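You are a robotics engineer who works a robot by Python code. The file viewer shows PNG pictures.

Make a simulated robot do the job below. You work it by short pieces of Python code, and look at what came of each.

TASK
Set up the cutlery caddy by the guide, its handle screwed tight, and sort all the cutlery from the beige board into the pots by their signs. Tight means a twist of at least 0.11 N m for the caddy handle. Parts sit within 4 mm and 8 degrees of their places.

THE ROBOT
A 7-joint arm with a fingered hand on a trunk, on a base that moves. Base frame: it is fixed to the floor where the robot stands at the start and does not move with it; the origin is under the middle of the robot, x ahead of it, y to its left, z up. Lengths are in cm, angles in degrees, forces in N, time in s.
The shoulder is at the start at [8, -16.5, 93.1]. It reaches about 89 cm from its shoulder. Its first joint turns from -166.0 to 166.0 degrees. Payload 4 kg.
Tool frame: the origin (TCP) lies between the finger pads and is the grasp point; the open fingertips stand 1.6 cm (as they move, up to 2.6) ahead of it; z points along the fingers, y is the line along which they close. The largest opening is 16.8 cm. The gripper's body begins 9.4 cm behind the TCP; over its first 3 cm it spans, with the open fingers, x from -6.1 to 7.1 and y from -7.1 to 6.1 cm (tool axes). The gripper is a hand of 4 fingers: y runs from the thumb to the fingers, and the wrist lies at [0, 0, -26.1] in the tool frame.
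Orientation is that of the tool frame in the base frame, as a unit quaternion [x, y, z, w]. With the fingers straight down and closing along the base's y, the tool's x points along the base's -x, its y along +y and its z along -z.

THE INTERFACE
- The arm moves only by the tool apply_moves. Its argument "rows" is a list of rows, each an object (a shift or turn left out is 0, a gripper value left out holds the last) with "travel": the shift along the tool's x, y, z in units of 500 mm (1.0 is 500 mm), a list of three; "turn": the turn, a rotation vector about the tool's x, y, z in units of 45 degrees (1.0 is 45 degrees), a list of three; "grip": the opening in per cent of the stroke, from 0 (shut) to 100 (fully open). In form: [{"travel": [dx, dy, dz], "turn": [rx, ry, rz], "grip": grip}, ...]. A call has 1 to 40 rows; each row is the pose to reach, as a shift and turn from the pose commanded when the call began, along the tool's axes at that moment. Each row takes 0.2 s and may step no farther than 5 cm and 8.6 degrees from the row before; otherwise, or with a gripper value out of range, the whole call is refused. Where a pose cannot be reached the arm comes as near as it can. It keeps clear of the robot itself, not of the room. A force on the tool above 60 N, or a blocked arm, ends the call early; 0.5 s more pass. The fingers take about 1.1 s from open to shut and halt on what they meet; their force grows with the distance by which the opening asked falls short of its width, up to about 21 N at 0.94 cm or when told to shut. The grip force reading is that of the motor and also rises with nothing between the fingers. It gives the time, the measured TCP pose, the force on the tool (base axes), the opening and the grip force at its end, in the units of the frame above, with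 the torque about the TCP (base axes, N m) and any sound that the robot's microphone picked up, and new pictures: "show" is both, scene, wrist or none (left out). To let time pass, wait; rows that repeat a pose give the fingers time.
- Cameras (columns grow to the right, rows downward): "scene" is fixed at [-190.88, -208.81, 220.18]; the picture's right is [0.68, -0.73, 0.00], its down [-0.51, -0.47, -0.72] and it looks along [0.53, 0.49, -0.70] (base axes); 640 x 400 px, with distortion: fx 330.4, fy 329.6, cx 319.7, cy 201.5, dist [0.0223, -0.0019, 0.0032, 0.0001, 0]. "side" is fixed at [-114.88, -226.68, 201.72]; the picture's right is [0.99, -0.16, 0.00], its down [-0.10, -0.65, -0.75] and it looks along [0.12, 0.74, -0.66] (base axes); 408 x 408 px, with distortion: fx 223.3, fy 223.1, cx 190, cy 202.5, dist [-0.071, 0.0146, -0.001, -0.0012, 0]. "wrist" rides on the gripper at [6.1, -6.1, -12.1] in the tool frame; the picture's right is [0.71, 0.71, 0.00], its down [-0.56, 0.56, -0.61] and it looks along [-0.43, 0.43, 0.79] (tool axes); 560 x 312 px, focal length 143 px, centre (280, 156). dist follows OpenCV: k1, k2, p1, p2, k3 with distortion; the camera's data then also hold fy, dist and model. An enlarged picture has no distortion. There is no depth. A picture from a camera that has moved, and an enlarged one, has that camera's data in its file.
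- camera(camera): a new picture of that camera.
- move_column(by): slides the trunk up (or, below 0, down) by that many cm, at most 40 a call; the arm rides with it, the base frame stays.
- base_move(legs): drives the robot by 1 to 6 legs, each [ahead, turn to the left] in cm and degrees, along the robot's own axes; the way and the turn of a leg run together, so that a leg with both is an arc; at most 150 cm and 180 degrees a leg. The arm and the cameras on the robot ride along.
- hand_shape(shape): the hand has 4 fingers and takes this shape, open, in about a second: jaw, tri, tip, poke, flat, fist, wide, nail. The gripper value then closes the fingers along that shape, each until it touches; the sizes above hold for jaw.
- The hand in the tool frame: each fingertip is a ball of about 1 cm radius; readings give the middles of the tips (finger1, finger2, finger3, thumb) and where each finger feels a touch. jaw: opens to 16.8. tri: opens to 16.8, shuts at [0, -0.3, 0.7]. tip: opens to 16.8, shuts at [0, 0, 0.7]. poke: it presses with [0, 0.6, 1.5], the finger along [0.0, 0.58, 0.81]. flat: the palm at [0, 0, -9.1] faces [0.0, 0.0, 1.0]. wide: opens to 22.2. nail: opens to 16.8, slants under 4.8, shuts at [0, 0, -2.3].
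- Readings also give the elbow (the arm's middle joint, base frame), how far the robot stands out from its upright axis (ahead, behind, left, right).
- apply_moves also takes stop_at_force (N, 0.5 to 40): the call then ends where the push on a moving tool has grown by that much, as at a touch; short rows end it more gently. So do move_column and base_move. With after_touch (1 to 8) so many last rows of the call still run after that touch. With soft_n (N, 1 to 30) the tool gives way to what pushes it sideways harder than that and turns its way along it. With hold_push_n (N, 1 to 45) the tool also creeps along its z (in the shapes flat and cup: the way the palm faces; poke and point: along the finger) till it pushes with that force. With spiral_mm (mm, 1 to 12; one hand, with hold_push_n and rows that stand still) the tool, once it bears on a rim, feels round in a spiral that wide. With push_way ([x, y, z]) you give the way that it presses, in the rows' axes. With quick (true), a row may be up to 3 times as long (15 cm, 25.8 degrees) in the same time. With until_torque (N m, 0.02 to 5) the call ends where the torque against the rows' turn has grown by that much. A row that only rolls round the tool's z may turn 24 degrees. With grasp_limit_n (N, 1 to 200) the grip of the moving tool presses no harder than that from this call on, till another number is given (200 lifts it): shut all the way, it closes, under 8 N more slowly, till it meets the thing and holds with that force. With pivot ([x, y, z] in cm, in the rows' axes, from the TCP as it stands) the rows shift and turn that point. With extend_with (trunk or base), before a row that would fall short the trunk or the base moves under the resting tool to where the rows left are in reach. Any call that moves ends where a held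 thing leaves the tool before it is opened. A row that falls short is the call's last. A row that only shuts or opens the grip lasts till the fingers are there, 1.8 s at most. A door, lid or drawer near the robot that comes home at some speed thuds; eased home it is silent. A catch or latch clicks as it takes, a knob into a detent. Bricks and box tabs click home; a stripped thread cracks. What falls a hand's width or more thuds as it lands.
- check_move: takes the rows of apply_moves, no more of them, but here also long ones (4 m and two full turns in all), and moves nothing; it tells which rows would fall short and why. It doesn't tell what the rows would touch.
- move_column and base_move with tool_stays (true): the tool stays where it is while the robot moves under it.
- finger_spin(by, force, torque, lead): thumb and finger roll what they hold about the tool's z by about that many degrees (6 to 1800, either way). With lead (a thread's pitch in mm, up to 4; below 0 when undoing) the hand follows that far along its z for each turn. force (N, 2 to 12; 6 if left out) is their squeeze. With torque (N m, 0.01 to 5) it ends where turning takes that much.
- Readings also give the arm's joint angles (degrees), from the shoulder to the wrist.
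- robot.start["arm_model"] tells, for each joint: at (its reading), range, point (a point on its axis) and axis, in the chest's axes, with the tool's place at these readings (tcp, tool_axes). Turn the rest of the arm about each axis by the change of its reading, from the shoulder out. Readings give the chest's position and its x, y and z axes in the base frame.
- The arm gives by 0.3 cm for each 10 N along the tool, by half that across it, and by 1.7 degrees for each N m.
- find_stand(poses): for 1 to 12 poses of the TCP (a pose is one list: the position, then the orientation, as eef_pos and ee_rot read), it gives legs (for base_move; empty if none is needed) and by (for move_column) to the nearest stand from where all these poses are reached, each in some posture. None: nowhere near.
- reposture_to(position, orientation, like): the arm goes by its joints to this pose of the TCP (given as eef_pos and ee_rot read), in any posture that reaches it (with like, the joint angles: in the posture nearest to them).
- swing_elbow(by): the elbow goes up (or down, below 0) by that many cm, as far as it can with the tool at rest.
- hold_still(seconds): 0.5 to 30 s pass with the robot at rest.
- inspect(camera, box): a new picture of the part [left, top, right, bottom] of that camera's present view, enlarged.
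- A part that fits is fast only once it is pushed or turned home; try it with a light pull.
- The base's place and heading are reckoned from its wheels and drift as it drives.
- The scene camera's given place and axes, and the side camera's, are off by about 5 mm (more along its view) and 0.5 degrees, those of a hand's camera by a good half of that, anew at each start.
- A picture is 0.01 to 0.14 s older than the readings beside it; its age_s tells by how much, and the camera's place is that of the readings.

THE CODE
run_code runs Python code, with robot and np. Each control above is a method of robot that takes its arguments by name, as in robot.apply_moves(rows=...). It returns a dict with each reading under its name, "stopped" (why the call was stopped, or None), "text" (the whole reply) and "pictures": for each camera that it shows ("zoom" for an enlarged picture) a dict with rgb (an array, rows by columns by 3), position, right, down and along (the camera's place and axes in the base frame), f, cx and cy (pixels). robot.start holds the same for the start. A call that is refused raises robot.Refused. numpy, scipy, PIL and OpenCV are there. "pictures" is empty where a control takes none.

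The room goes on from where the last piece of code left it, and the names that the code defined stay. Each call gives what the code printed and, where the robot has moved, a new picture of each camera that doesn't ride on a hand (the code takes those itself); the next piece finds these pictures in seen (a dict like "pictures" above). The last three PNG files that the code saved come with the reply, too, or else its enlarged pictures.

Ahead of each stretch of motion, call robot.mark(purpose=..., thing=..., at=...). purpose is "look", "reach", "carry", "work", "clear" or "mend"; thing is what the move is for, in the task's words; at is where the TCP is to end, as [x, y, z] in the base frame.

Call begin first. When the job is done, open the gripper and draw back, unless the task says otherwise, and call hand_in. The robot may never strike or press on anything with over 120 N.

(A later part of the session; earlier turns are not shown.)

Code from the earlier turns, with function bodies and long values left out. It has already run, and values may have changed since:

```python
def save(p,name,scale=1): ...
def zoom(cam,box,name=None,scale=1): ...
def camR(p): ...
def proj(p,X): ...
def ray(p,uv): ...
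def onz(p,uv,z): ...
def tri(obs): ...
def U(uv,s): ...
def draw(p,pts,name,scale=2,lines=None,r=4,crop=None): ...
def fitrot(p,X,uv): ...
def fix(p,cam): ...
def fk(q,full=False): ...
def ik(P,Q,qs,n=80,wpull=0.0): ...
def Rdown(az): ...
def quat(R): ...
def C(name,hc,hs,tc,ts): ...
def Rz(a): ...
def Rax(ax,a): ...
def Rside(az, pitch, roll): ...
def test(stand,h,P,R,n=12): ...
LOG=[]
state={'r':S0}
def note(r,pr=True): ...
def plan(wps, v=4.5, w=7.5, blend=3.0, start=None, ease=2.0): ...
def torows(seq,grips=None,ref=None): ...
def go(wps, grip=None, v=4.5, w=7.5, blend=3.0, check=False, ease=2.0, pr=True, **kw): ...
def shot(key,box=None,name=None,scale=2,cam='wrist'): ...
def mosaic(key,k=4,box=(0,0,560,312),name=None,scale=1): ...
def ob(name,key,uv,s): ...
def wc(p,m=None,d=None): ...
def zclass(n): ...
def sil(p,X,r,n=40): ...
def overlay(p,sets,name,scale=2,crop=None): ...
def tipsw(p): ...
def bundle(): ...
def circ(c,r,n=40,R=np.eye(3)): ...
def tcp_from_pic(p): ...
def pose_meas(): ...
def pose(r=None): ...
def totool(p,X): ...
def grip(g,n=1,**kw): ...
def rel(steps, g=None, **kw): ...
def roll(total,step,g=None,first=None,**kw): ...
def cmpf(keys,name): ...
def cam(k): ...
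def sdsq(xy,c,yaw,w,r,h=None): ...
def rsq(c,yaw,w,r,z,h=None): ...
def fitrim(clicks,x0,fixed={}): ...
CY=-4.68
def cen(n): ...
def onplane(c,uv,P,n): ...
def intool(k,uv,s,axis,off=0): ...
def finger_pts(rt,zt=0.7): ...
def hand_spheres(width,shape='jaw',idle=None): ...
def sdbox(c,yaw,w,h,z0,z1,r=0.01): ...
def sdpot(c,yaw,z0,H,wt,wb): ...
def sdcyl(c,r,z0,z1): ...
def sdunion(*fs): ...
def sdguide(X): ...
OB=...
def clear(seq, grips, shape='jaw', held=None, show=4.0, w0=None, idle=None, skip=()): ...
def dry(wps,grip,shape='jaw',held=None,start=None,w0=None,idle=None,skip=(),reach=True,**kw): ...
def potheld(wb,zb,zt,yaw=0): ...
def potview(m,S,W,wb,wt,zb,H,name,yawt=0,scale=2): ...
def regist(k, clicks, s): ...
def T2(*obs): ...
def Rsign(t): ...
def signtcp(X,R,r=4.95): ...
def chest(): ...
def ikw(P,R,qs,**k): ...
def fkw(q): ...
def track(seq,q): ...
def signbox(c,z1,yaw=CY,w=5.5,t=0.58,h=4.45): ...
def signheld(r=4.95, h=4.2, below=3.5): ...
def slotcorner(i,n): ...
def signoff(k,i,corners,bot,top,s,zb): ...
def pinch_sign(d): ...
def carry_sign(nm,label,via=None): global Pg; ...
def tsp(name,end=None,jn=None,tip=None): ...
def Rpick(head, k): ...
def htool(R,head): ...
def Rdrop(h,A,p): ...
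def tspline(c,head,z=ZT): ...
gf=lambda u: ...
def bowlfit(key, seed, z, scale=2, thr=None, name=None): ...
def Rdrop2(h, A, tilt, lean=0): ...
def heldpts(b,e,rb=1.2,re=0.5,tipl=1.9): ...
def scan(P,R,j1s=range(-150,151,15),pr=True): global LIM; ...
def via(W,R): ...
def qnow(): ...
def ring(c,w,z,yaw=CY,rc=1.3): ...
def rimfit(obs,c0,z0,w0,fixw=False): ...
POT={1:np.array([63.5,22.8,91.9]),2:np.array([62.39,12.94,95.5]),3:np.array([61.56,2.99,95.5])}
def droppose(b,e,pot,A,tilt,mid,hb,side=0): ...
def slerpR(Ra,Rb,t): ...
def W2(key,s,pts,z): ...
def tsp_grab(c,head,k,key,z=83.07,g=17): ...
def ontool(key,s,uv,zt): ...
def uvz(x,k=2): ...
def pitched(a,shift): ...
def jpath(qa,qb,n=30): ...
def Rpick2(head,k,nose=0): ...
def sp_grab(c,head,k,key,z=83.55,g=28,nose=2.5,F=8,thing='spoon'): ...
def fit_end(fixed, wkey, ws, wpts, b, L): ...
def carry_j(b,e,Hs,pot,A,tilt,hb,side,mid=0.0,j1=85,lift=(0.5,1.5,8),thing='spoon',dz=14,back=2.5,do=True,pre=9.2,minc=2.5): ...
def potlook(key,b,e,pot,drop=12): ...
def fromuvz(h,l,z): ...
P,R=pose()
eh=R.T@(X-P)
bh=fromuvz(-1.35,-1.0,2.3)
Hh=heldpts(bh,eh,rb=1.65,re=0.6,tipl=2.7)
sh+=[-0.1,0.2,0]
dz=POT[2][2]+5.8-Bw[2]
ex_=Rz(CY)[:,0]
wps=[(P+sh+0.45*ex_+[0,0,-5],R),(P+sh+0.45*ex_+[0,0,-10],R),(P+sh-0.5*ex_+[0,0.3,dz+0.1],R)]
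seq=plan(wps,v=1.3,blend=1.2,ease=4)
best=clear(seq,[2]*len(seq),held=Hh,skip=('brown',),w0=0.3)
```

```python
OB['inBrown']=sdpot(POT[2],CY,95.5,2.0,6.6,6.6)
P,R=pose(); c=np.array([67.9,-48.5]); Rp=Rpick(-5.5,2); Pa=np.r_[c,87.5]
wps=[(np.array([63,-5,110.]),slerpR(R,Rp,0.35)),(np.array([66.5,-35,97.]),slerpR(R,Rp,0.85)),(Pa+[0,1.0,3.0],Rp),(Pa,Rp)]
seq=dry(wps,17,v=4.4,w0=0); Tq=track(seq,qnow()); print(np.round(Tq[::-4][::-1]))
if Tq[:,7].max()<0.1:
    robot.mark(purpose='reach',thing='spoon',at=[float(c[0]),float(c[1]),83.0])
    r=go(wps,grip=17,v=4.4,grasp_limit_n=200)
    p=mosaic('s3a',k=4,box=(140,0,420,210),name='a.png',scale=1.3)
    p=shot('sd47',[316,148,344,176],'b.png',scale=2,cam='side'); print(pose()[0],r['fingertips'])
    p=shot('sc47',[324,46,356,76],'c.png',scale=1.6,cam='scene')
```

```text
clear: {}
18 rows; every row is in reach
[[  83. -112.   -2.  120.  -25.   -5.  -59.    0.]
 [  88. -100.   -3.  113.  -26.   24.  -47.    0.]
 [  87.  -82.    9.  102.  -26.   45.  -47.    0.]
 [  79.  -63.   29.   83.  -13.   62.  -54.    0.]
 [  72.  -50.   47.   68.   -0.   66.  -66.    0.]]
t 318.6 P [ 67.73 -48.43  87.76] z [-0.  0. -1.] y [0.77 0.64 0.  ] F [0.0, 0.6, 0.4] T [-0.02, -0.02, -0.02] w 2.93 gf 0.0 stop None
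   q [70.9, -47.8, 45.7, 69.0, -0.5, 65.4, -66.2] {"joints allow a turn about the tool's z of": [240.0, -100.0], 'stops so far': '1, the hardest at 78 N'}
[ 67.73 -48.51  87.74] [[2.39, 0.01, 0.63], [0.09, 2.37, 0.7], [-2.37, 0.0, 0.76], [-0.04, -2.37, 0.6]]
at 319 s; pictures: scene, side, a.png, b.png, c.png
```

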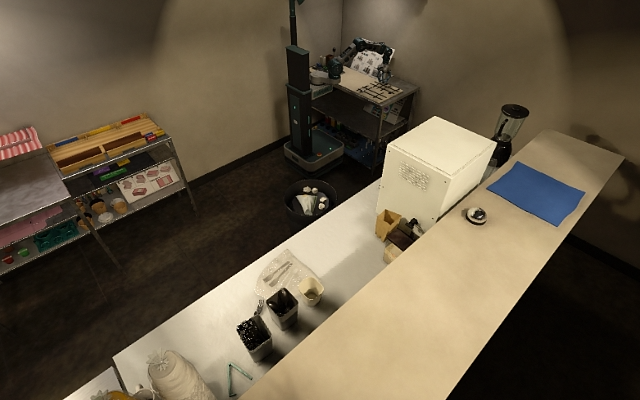

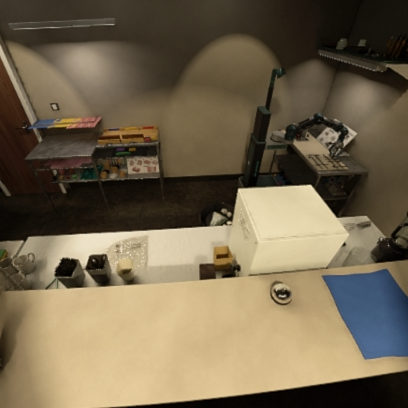

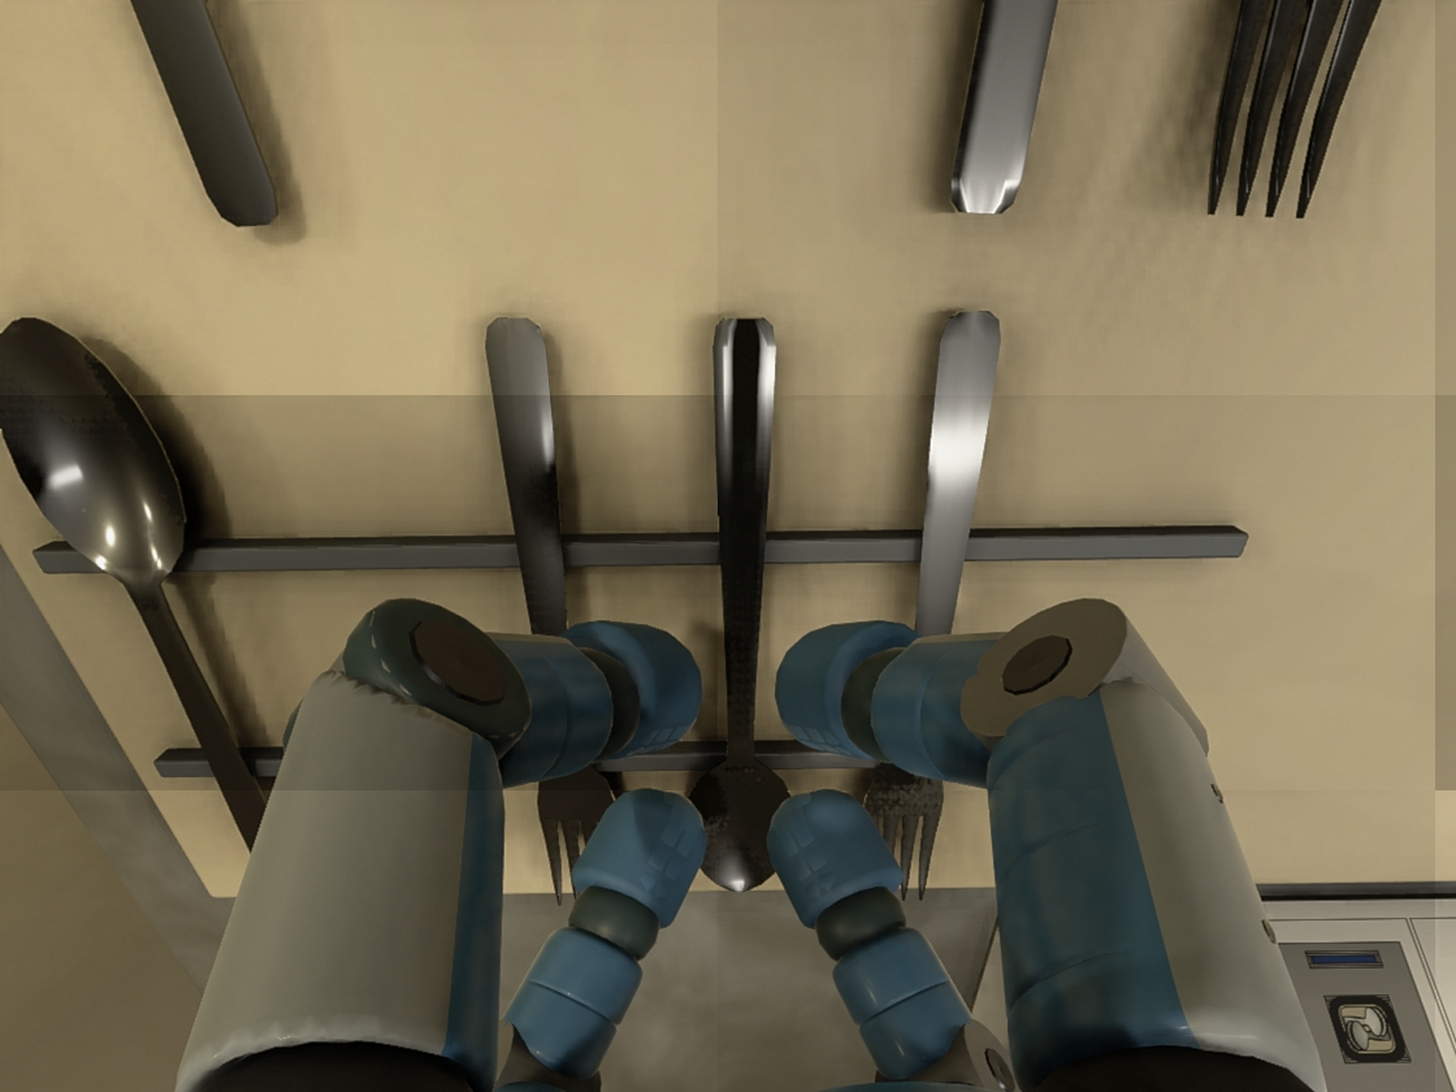

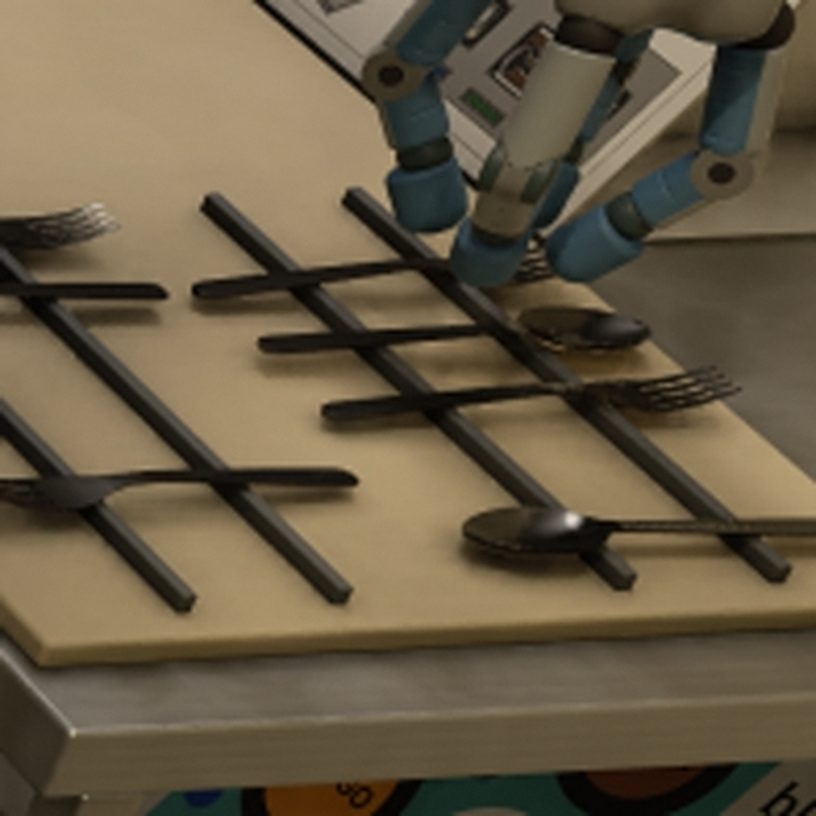

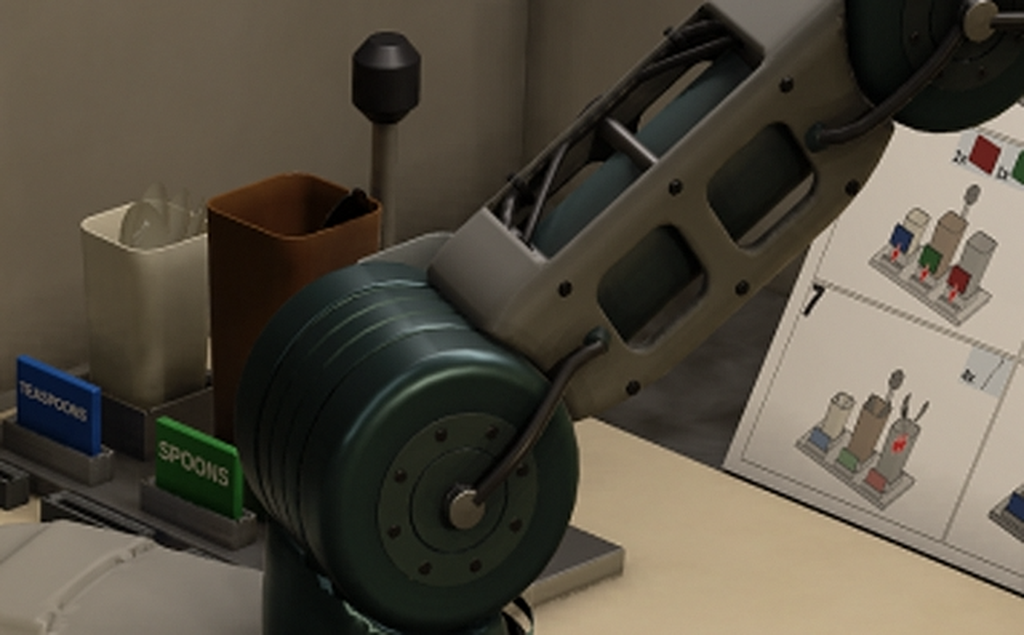

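```python
def hmeas(key,s,end,neck,railN,railF,zend=81.7,zneck=82.05,off=0.1):
    E=onz(cam(key),U(end,s),zend); N=onz(cam(key),U(neck,s),zneck); d=(N-E)[:2]; L=np.linalg.norm(d); d/=L
    sa,sb=[(onz(cam(key),U(p,s),81.57)-E)[:2]@d for p in(railN,railF)]; sg=(sa+sb)/2+off
    head=np.degrees(np.arctan2(d[1],d[0])); print('end',E,'neck s',L.round(2),'rails',sa.round(2),sb.round(2),'grasp s',sg.round(2),'head',head.round(1))
    return E[:2]+d*sg,head,sg
def h_grab(c,head,key,z=83.03,g=17,k=2,F=9,thing='spoon',nose=0):
    Rp=Rpick2(head,k,nose); tg=np.r_[c[:2],z]+Rz(head)[:,0]*np.sin(np.radians(nose))*0.7
    robot.mark(purpose='reach',thing=thing,at=tg.tolist())
    r=go([(tg+[0,0,2.2],Rp),(tg,Rp)],grip=g,v=1.3,blend=0.6,stop_at_force=4)
    P,R=pose(); print(P,tg,r.get('touch'))
    if r['stopped'] and P[2]>z+0.2: return r
    d=np.clip(tg-P,-0.3,0.3); d[2]=0 if r['stopped'] else np.clip(d[2],-0.1,0.1)
    r=rel([d]*5,g=0,grasp_limit_n=F)
    print(pose()[0],r['fingertips'],r.get('touch'))
    mosaic(key,k=3,box=(190,0,370,200),name='a.png',scale=1.6); return r
c,head,sg=hmeas('s3a',1.3,(745,318),(740,757),(700,553),(700,762)); print(c)
r=h_grab(c,head,'s3b')
p=shot('sd48',[324,152,342,170],'b.png',scale=2,cam='side')
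```

```text
end [ 60.22 -47.68  81.7 ] neck s 10.31 rails 4.75 10.8 grasp s 7.87 head -5.3
[ 68.06 -48.41]
t 321.4 P [ 68.   -48.51  83.13] z [-0.   -0.01 -1.  ] y [ 0.77  0.64 -0.01] F [-1.9, -0.3, -0.8] T [-0.02, 0.02, 0.0] w 2.97 gf 0.0 stop stopped in row 6: the force on the tool changed by as much as was asked; the commanded pose now lies on the row's line, as far along as the tool got
   q [72.5, -50.5, 51.1, 69.2, 1.0, 59.6, -66.3] {'touch': [None, [-0.6, 2.98, 1.12], None, None], "joints allow a turn about the tool's z of": [250.0, -100.0], 'stops so far': '1, the hardest at 78 N', 'stopped in row 6': "the force on the tool changed by as much as was asked; the commanded pose now lies on the row's line, as far along as the tool got"}
[ 67.99 -48.52  83.18] [ 68.06 -48.41  83.03] [None, [-0.6, 2.98, 1.12], None, None]
t 323.0 P [ 68.33 -48.38  83.41] z [ 0.   -0.01 -1.  ] y [ 0.77  0.63 -0.01] F [-0.9, 0.3, 5.8] T [-0.02, 0.0, -0.04] w 1.5 gf 8.7 stop None
   q [72.1, -50.2, 51.0, 68.7, 1.0, 60.0, -66.2] {'mean force': [0.16, 0.04, 2.35], 'touch': [[1.08, -0.33, 1.02], [-0.21, 0.66, 0.79], [-0.92, 0.32, 0.9], [0.17, -0.78, 0.97]], "joints allow a turn about the tool's z of": [250.0, -100.0], 'stops so far': '1, the hardest at 78 N'}
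[ 68.33 -48.43  83.43] [[1.38, 0.03, 0.4], [-0.03, 1.06, 0.35], [-1.17, 0.0, 0.39], [-0.01, -1.2, 0.38]] [[1.08, -0.33, 1.02], [-0.21, 0.66, 0.79], [-0.92, 0.32, 0.9], [0.17, -0.78, 0.97]]
at 323 s; pictures: scene, side, a.png, b.png
```

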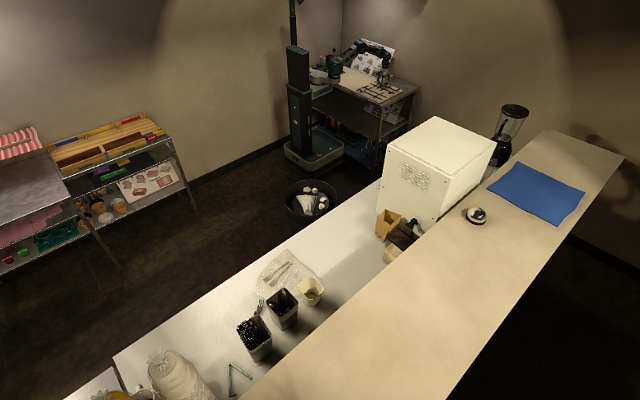

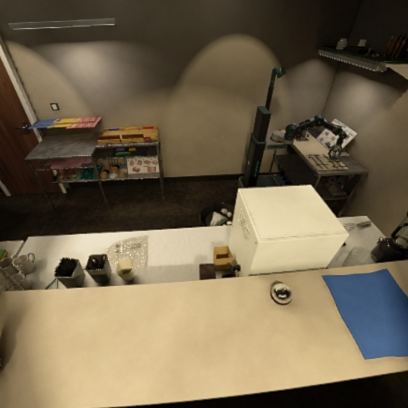

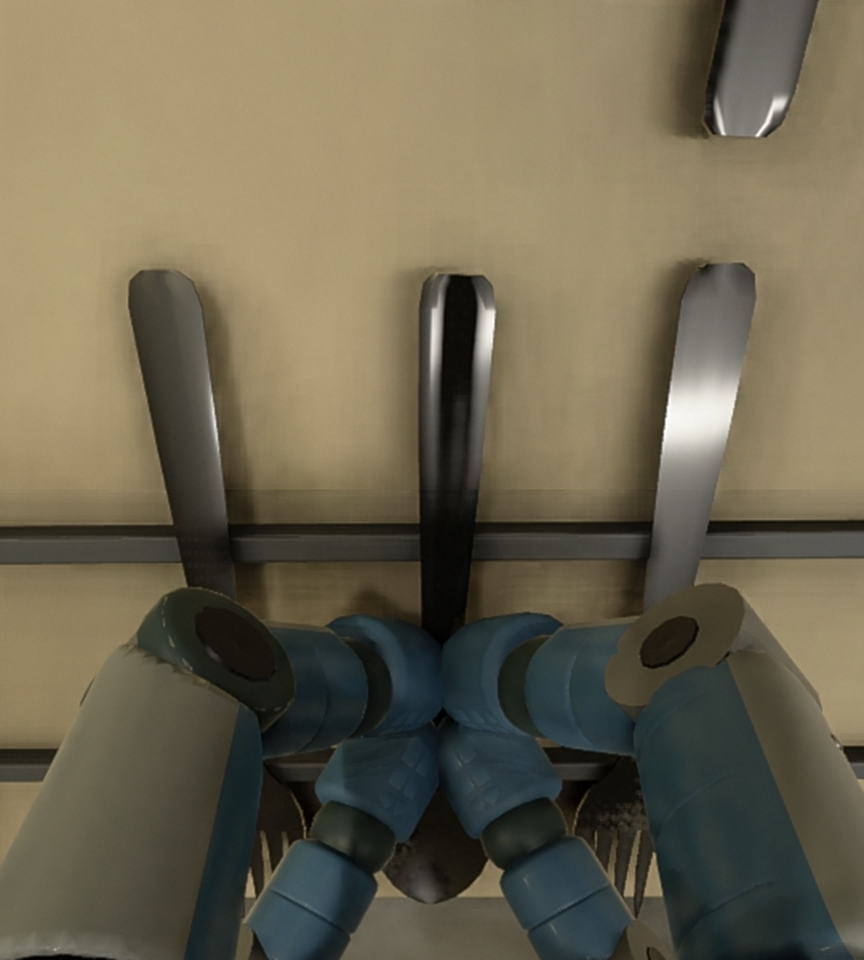

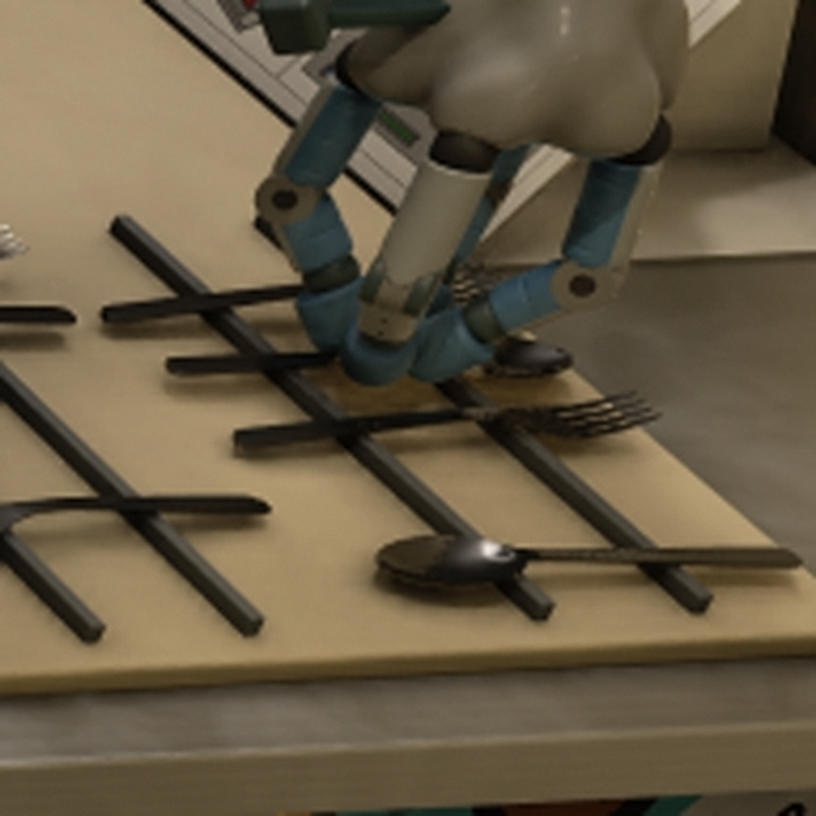

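```python
P,R=pose(); Rp=Rpick(head,2); tg=np.r_[c-0.15*Rz(head)[:2,0],82.88]
robot.mark(purpose='mend',thing='spoon',at=tg.tolist())
r=grip(12,grasp_limit_n=200)
r=go([(tg,Rp)],grip=12,v=0.15,ease=0.5,stop_at_force=2.5)
print(pose()[0],r['fingertips'],r.get('touch'))
r=rel([(0,0,0)]*5,g=0,grasp_limit_n=5)
print(pose()[0],r['fingertips'],r.get('touch'))
p=mosaic('s3c',k=3,box=(190,0,370,200),name='a.png',scale=1.6)
p=shot('sd49',[324,152,342,170],'b.png',scale=2,cam='side')
```

```text
t 324.3 P [ 68.32 -48.39  83.39] z [ 0.   -0.01 -1.  ] y [ 0.77  0.64 -0.01] F [0.1, 0.7, -0.3] T [0.01, 0.02, -0.02] w 1.93 gf 0.0 stop None
   q [72.0, -50.1, 51.0, 68.6, 1.0, 60.2, -66.2] {'mean force': [-0.24, -0.02, 0.53], "joints allow a turn about the tool's z of": [240.0, -100.0], 'stops so far': '1, the hardest at 78 N'}
t 325.5 P [ 68.1  -48.25  83.05] z [-0. -0. -1.] y [ 0.77  0.64 -0.  ] F [0.4, -1.0, 0.4] T [0.02, 0.0, 0.03] w 2.07 gf 0.0 stop stopped in row 3: the force on the tool changed by as much as was asked; the commanded pose now lies on the row's line, as far along as the tool got
   q [72.2, -50.1, 51.3, 69.1, 0.3, 59.5, -66.2] {'touch': [[1.69, -0.16, 1.11], None, None, None], "joints allow a turn about the tool's z of": [240.0, -100.0], 'stops so far': '1, the hardest at 78 N', 'stopped in row 3': "the force on the tool changed by as much as was asked; the commanded pose now lies on the row's line, as far along as the tool got"}
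[ 68.06 -48.36  83.04] [[1.89, 0.0, 0.71], [-0.02, 1.99, 0.72], [-2.02, -0.02, 0.64], [0.01, -1.87, 0.56]] [[1.69, -0.16, 1.11], None, None, None]
t 326.7 P [ 68.11 -48.26  83.04] z [-0. -0. -1.] y [ 0.77  0.64 -0.  ] F [-0.3, 0.6, -0.2] T [-0.02, -0.02, -0.04] w 1.65 gf 4.9 stop None
   q [72.2, -50.0, 51.3, 69.1, 0.3, 59.5, -66.2] {'mean force': [-0.35, 0.26, 0.39], 'touch': [[1.17, -0.43, 0.6], [-0.56, 1.06, 0.59], [-1.12, 0.51, 0.62], [0.46, -1.21, 0.58]], "joints allow a turn about the tool's z of": [240.0, -100.0], 'stops so far': '1, the hardest at 78 N'}
[ 68.07 -48.37  83.03] [[1.71, 0.03, 0.75], [0.01, 1.57, 0.6], [-1.75, -0.08, 0.65], [0.04, -1.78, 0.6]] [[1.17, -0.43, 0.6], [-0.56, 1.06, 0.59], [-1.12, 0.51, 0.62], [0.46, -1.21, 0.58]]
at 327 s; pictures: scene, side, a.png, b.png
```

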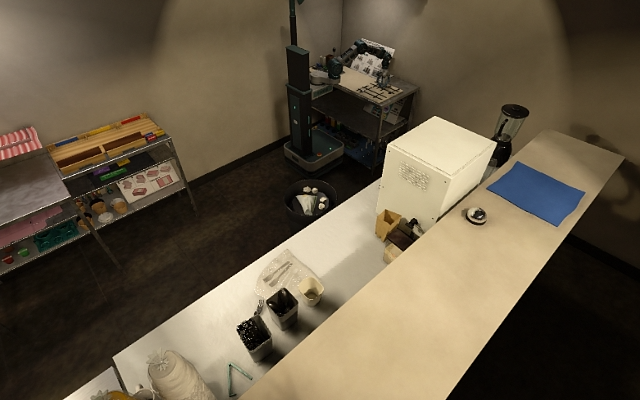

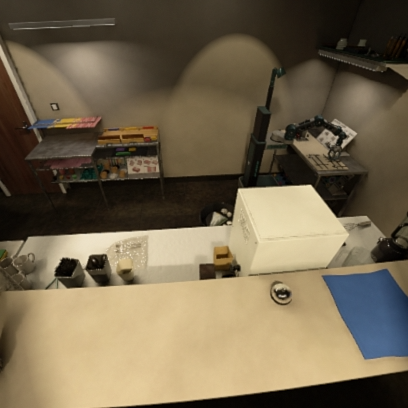

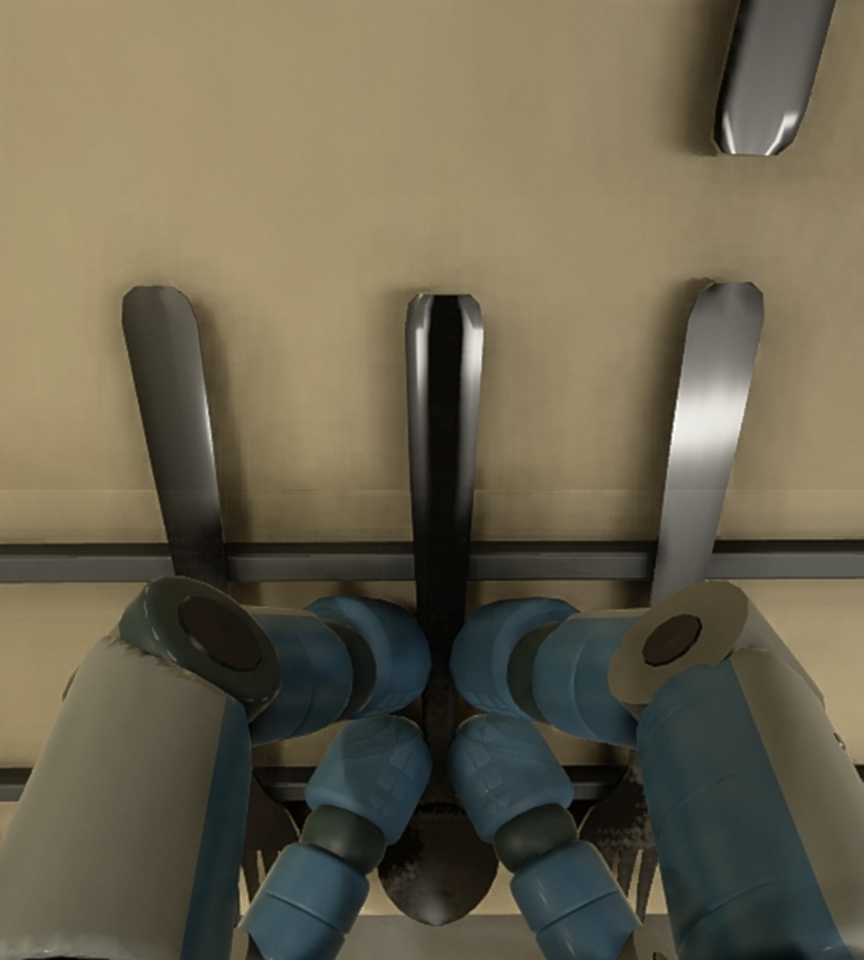

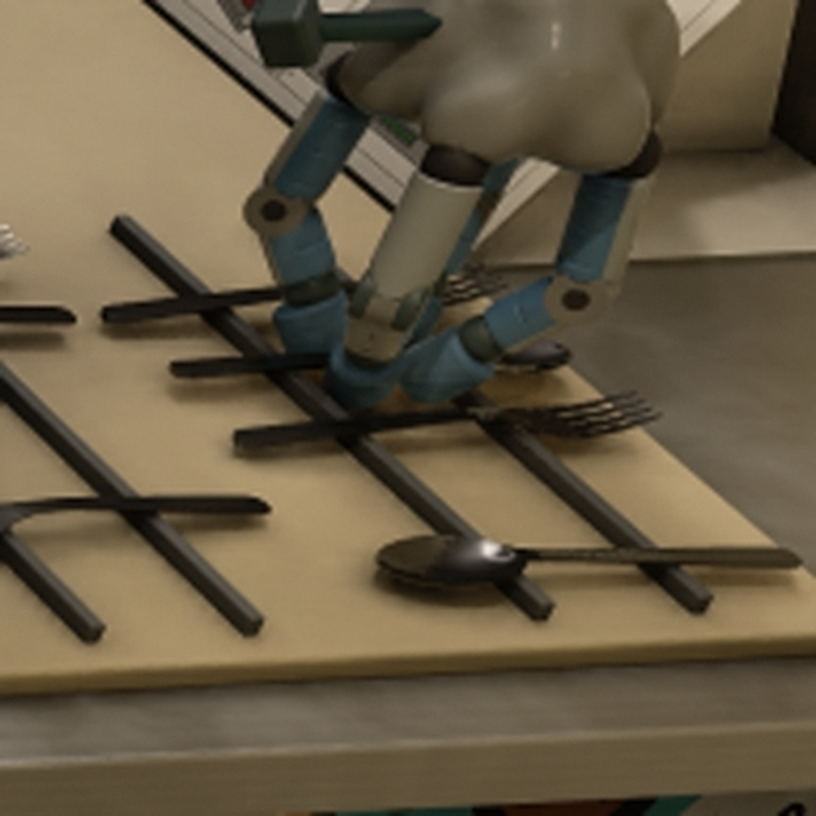

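```python
def heldsteel(b,e,headr=1.65):
    b=np.array(b,float);e=np.array(e,float);L=np.linalg.norm(e-b);d=(e-b)/L
    return np.array([[*(e-d*s),0.6] for s in np.linspace(0.6,10.3,9)]+[[*(e-d*s),headr] for s in(12.0,13.0,14.1)])
b=np.array([0,0,0.6]); e=ontool('s3c',1.6,(445,294),1.2); print(uvz(e)); 
X,err=T2(('s3c',(445,294),1.6),('sd49',(170,369),2)); P,R=pose(); print(uvz(R.T@(X-P)),err)
e=0.5*e+0.5*R.T@(X-P); Hs=heldsteel(b,e)
Pd,Rd=droppose(b,e,2,55,11,-0.7,4.6,side=0.5); clear([(Pd,Rd,0)],[14],w0=1.6,held=Hs[9:],show=3); clear([(Pd+[0,0,1],Rd,0)],[36],w0=5,show=3)
Pd,Rd=carry_j(b,e,Hs,2,55,11,4.6,0.5,mid=-0.7,lift=(0,1.0,8),dz=10.5,back=2.0)
potlook('s3e',b,e,2)
```

```text
[ 7.88 -0.02  1.2 ]
[ 7.9  -0.08  1.3 ] [0.01 0.01]
clear: {'inBrown': (-0.5, 'th', 0), 'grey': (0.5, 'th', 0), 'brown': (1.5, 'th', 0), 'handle': (2.0, 'f3', 0)}
clear: {'inBrown': (-0.4, 'th', 0), 'grey': (0.9, 'th', 0), 'brown': (1.6, 'th', 0), 'handle': (1.7, 'f3', 0)}
[  85. -117.    8.  121.  -28.  -19.  -62.] clear: {'grey': (3.6, 'held', np.float64(0.8)), 'inBrown': (4.0, 'held', np.float64(0.9)), 'guide': (4.4, 'held', np.float64(0.2)), 'handle': (4.8, 'held', np.float64(0.9)), 'brown': (5.8, 'held', np.float64(0.9))}
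t 330.7 P [ 60.57  11.15 110.73] z [ 0.55  0.79 -0.27] y [-0.47  0.56  0.68] F [0.0, -0.2, -0.2] T [-0.04, -0.01, -0.02] w 1.7 gf 5.2 stop None
   q [80.8, -113.9, 5.6, 123.5, -26.4, -19.5, -61.8] {'touch': [[1.15, -0.48, 0.75], [-0.55, 1.13, 0.62], [-1.09, 0.49, 0.65], [0.49, -1.18, 0.57]], 'stops so far': '1, the hardest at 78 N'}
[[1.63, 0.01, 0.67], [0.01, 1.57, 0.6], [-1.69, 0.03, 0.53], [0.04, -1.78, 0.6]] [[1.15, -0.48, 0.75], [-0.55, 1.13, 0.62], [-1.09, 0.49, 0.65], [0.49, -1.18, 0.57]]
at 331 s; pictures: scene, side, a.png, b.png, c.png
```

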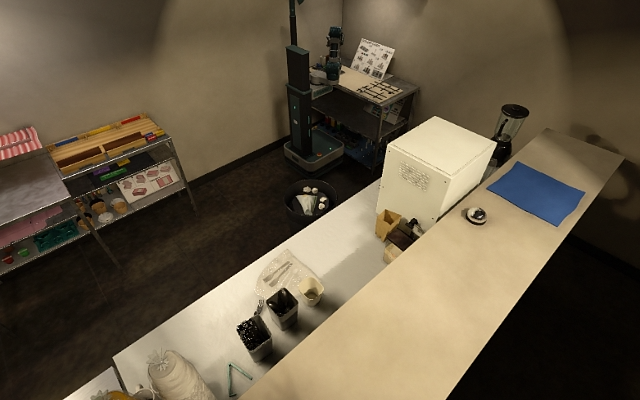

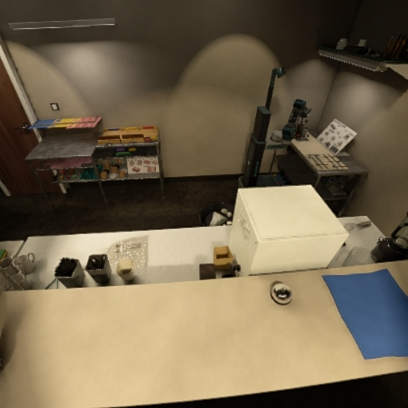

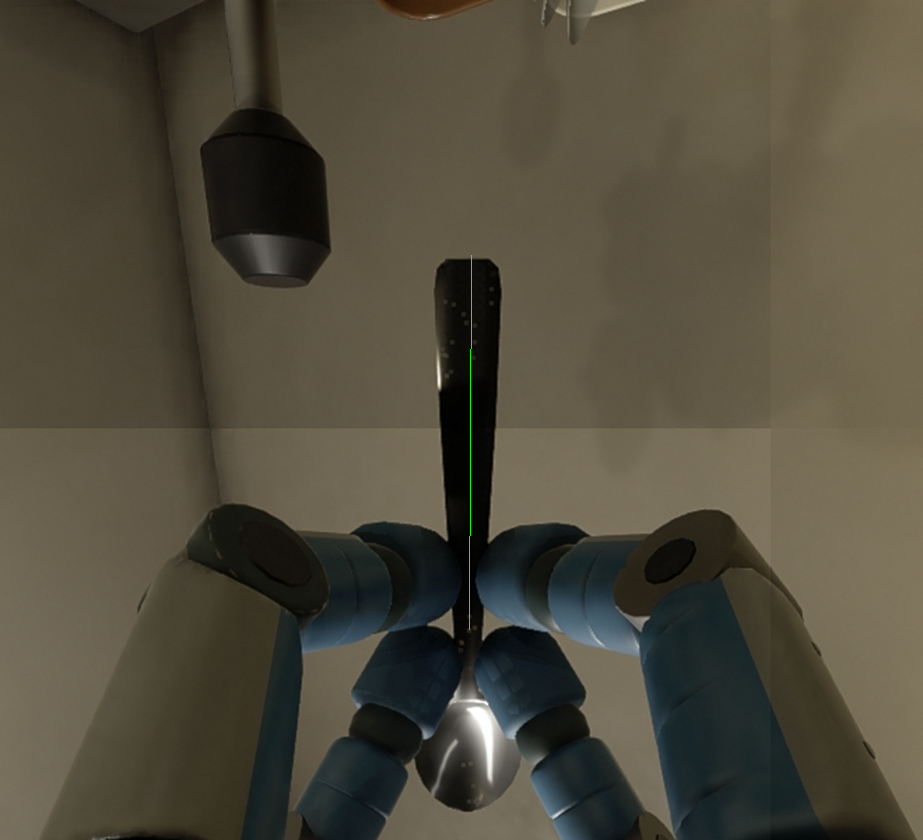

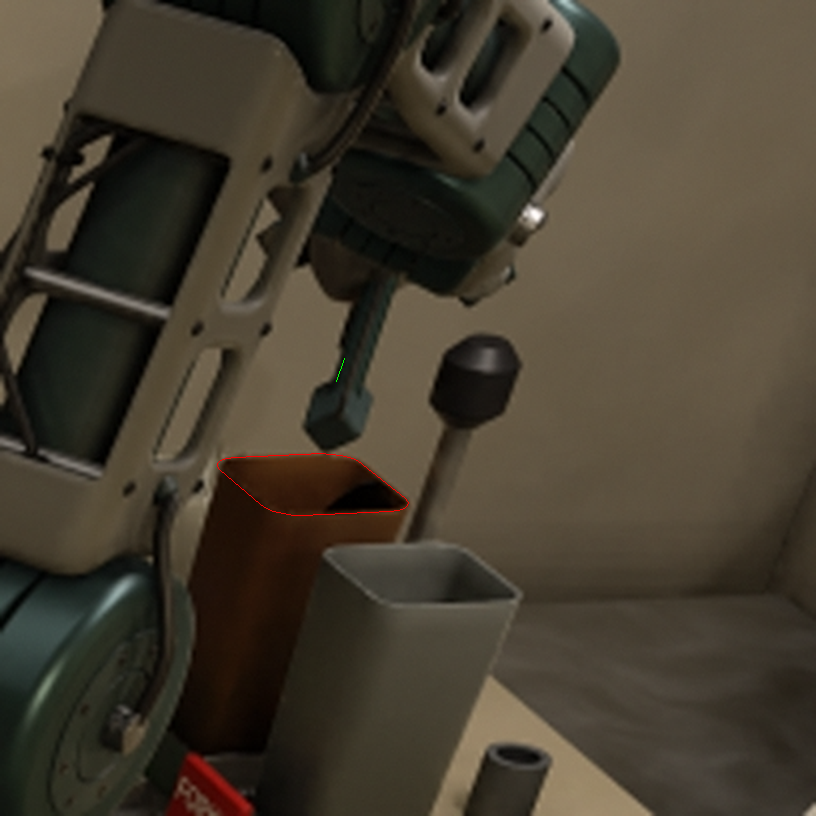

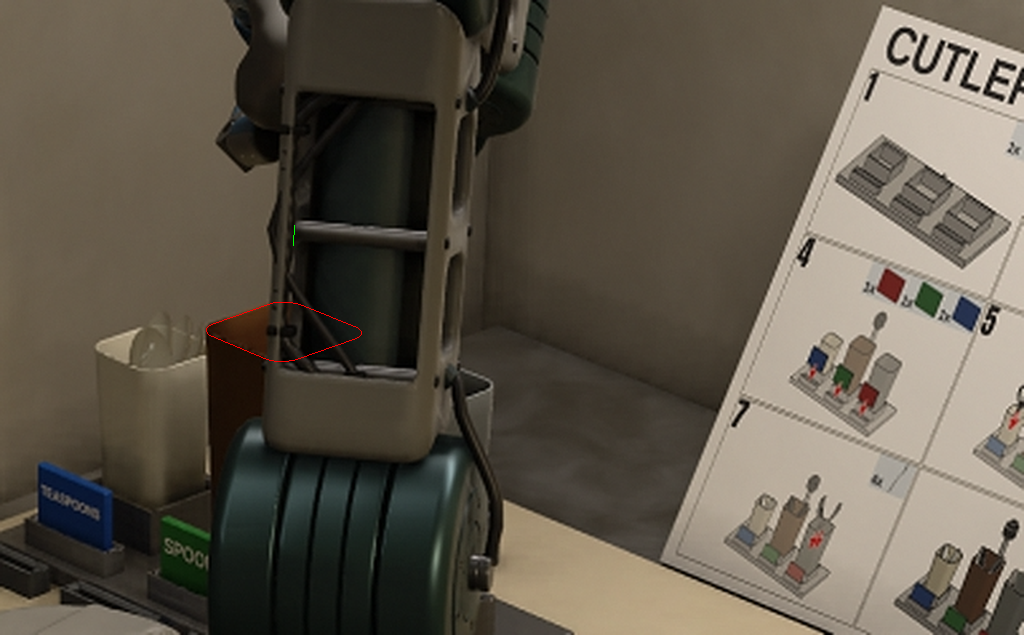

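```python
def drop_in(b,e,Hs,pot,A,tilt,hb,side,mid,key,thing='spoon',gopen=36,skip=()):
    Pd,Rd=droppose(b,e,pot,A,tilt,mid,hb,side=side); nm={2:'brown',3:'grey'}[pot]
    wps=[(Pd+[0,0,5.5],Rd),(Pd,Rd)]; seq=plan(wps,v=2.0,blend=1.5)
    best=clear(seq,[10]*len(seq),held=Hs[9:],show=3,skip=('inBrown','inGrey') if pot==2 else ('inGrey',))
    print('end',[np.round(Rz(CY).T@(p_+r_@e-POT[pot]),1).tolist() for p_,r_,_ in seq[-5:]])
    if min(v[0] for v in best.values())<0.8: print('not moved'); return
    robot.mark(purpose='carry',thing=thing,at=Pd.tolist())
    r=go(wps,v=2.0,blend=1.5); print(pose()[0],Pd,r.get('touch'))
    if r['stopped']: return
    shot(key+'0',[296,112,316,132],'c.png',scale=1.6,cam='side')
    robot.mark(purpose='clear',thing=thing,at=(Pd+[0,0,0.9]).tolist())
    r=rel([(0,0,0.05),(0,0,0.45),(0,0,0.9),(0,0,0.9)],g=gopen,grasp_limit_n=200); print(r['fingertips'],r.get('touch'),r.get('sound'))
    mosaic(key,k=3,box=(170,0,390,200),name='a.png',scale=1.4); shot(key+'s',[296,112,316,132],'b.png',scale=2,cam='side')
drop_in(b,e,Hs,2,55,14,5.0,0.5,-0.65,'s3f')
```

```text
clear: {'grey': (1.3, 'th', 2.0), 'handle': (2.0, 'f3', 2.0), 'brown': (2.1, 'th', 2.0)}
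end [[-1.3, -1.2, 2.6], [-1.2, -1.1, 0.8], [-1.2, -1.1, -0.9], [-1.2, -1.1, -2.1], [-1.2, -1.1, -2.7]]
t 332.9 P [ 61.81  13.03 100.78] z [ 0.54  0.78 -0.32] y [-0.44  0.59  0.68] F [-0.6, 0.2, -0.5] T [0.03, 0.04, 0.0] w 1.69 gf 5.0 stop None
   q [75.6, -111.6, 21.0, 125.1, -26.7, -33.2, -67.4] {'touch': [[1.08, -0.49, 0.66], [-0.48, 1.17, 0.61], [-1.14, 0.54, 0.62], [0.42, -1.29, 0.57]], "joints allow a turn about the tool's z of": [240.0, -100.0], 'stops so far': '1, the hardest at 78 N'}
[ 61.79  13.05 100.78] [ 61.83  13.01 100.69] [[1.08, -0.49, 0.66], [-0.48, 1.17, 0.61], [-1.14, 0.54, 0.62], [0.42, -1.29, 0.57]]
t 334.8 P [ 61.74  13.22 101.8 ] z [ 0.54  0.78 -0.31] y [-0.44  0.58  0.68] F [-0.5, 0.1, 0.1] T [0.0, -0.01, 0.03] w 6.23 gf 0.1 stop None
   q [75.5, -111.8, 19.3, 125.0, -25.9, -31.7, -66.2] {"joints allow a turn about the tool's z of": [240.0, -100.0], 'stops so far': '1, the hardest at 78 N'}
[[3.95, -0.04, 0.72], [-0.02, 4.07, 0.63], [-3.88, 0.01, 0.71], [0.0, -4.02, 0.51]] None None
at 335 s; pictures: scene, side, c.png, a.png, b.png
```

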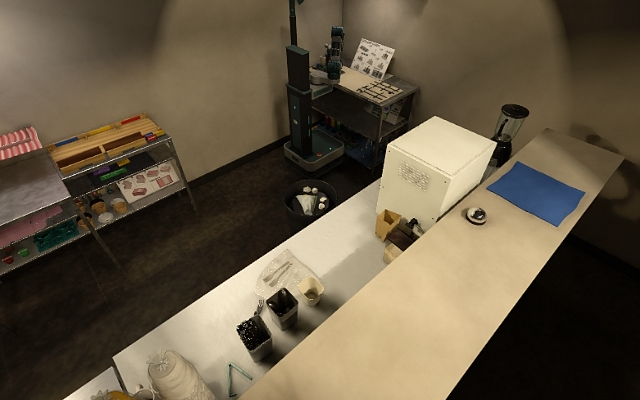

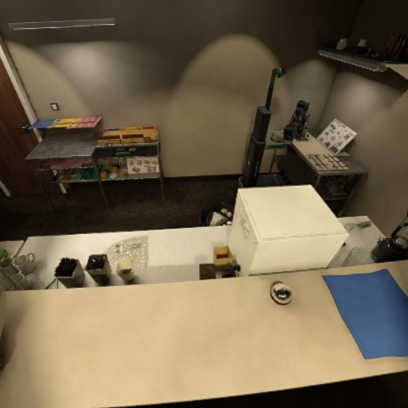

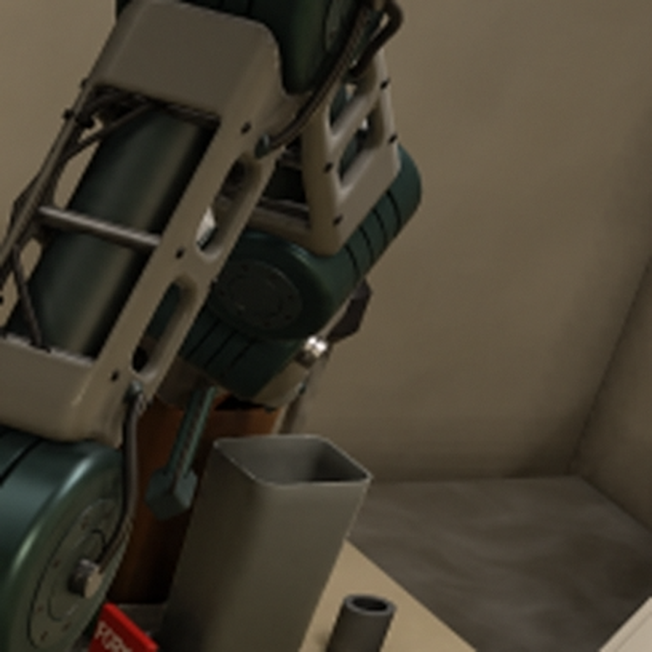

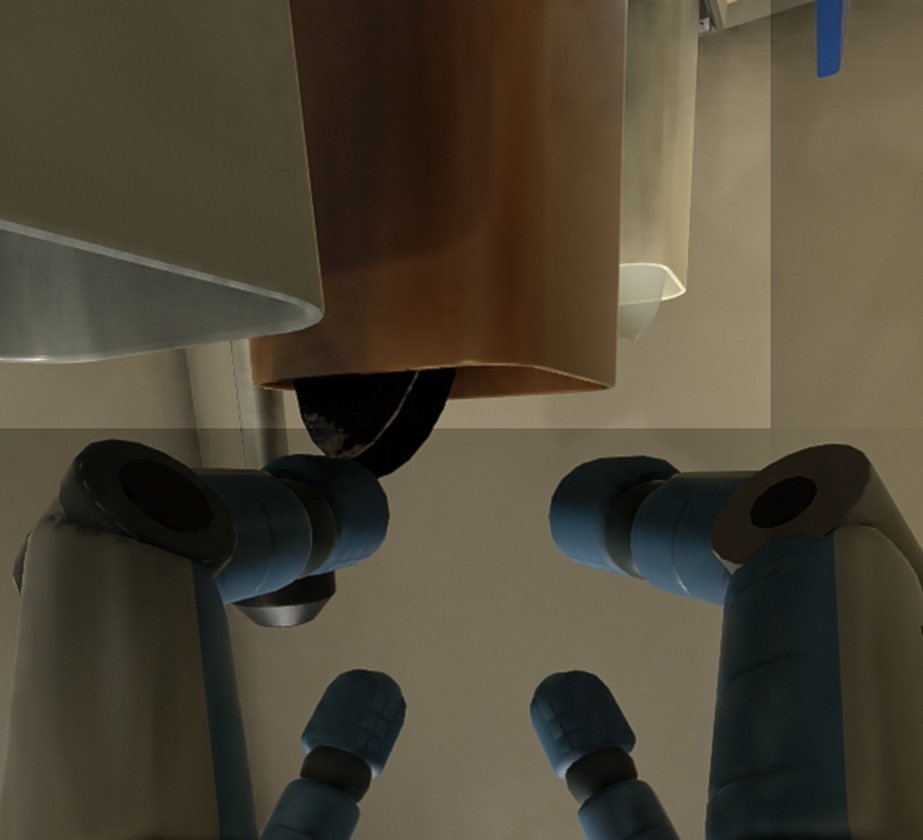

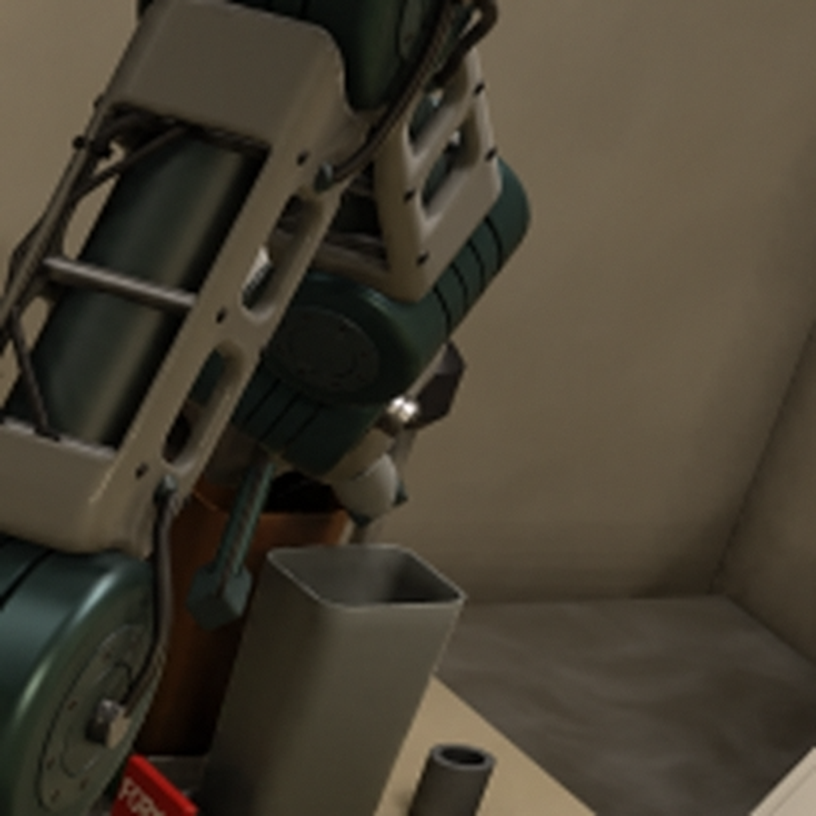

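```python
def to_pick(c,head,k,key,thing,z=87.3,g=14,v=4.4,sidebox=None,do=True,first=(-1.6,-2.6,3.5),mids=None):
    P,R=pose(); Rp=Rpick(head,k); Pa=np.r_[c,z]
    mids=mids or [(np.array([62,-8,106.]),0.35),(np.r_[0.75*c[0]+0.25*62,0.72*c[1]+0.28*-8,96.5],0.85)]
    wps=[(P+first,slerpR(R,Rp,0.03))]+[(p_,slerpR(R,Rp,t)) for p_,t in mids]+[(Pa+[0,1.0,3.0],Rp),(Pa,Rp)]
    gf=lambda u: 36 if u<0.8 else g
    seq=dry(wps,gf,v=v); Tq=track(seq,qnow()); print(np.round(Tq[::-4][::-1]))
    if Tq[:,7].max()>0.1 or not do: print('not moved'); return
    robot.mark(purpose='reach',thing=thing,at=[float(c[0]),float(c[1]),83.0])
    r=go(wps,grip=gf,v=v)
    mosaic(key,k=4,box=(140,0,420,210),name='a.png',scale=1.3); print(pose()[0],r['fingertips'])
    if sidebox: shot(key+'s',sidebox,'b.png',scale=2,cam='side')
to_pick(np.array([51.3,-42.25]),172.3,0,'s1a','spoon',do=False)
```

```text
clear: {'inBrown': (1.2, 'th', 0.3), 'handle': (2.5, 'th', 0.3), 'grey': (2.7, 'th', 0.3), 'brown': (3.2, 'th', 0.3)}
17 rows; every row is in reach
[[  77. -112.   16.  126.  -26.  -29.  -65.    0.]
 [  86. -103.   -1.  125.  -27.    6.  -53.    0.]
 [  92.  -90.   -3.  119.  -27.   35.  -47.    0.]
 [  94.  -79.    6.  114.  -12.   52.  -53.    0.]
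 [  93.  -72.   22.  110.    0.   48.  -62.    0.]]
not moved
at 335 s; pictures: scene, side
```

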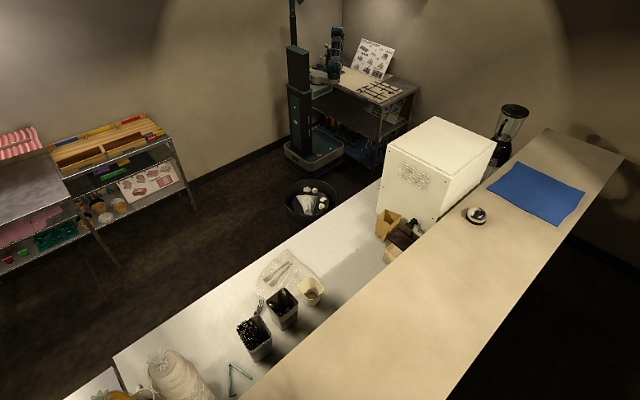

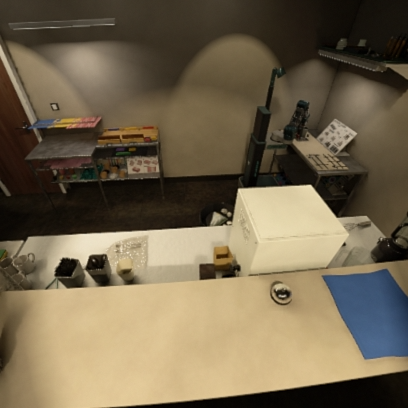

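```python
to_pick(np.array([51.3,-42.25]),172.3,0,'s1a','spoon',sidebox=[300,148,328,176])
```

```text
clear: {'inBrown': (1.2, 'th', 0.3), 'handle': (2.5, 'th', 0.3), 'grey': (2.7, 'th', 0.3), 'brown': (3.2, 'th', 0.3)}
17 rows; every row is in reach
[[  77. -112.   16.  126.  -26.  -29.  -65.    0.]
 [  86. -103.   -1.  125.  -27.    6.  -53.    0.]
 [  92.  -90.   -3.  119.  -27.   35.  -47.    0.]
 [  94.  -79.    6.  114.  -12.   52.  -53.    0.]
 [  93.  -72.   22.  110.    0.   48.  -62.    0.]]
t 338.7 P [ 51.11 -42.25  87.29] z [-0.  0. -1.] y [0.8 0.6 0. ] F [0.2, -0.6, 0.2] T [0.01, 0.0, 0.04] w 2.21 gf 0.0 stop None
   q [94.5, -73.6, 22.5, 109.5, -0.2, 48.0, -61.9] {"joints allow a turn about the tool's z of": [240.0, -110.0], 'stops so far': '1, the hardest at 78 N'}
[ 51.06 -42.28  87.27] [[2.17, 0.04, 0.6], [-0.02, 2.06, 0.63], [-2.13, 0.03, 0.65], [0.02, -2.08, 0.69]]
at 339 s; pictures: scene, side, a.png, b.png
```

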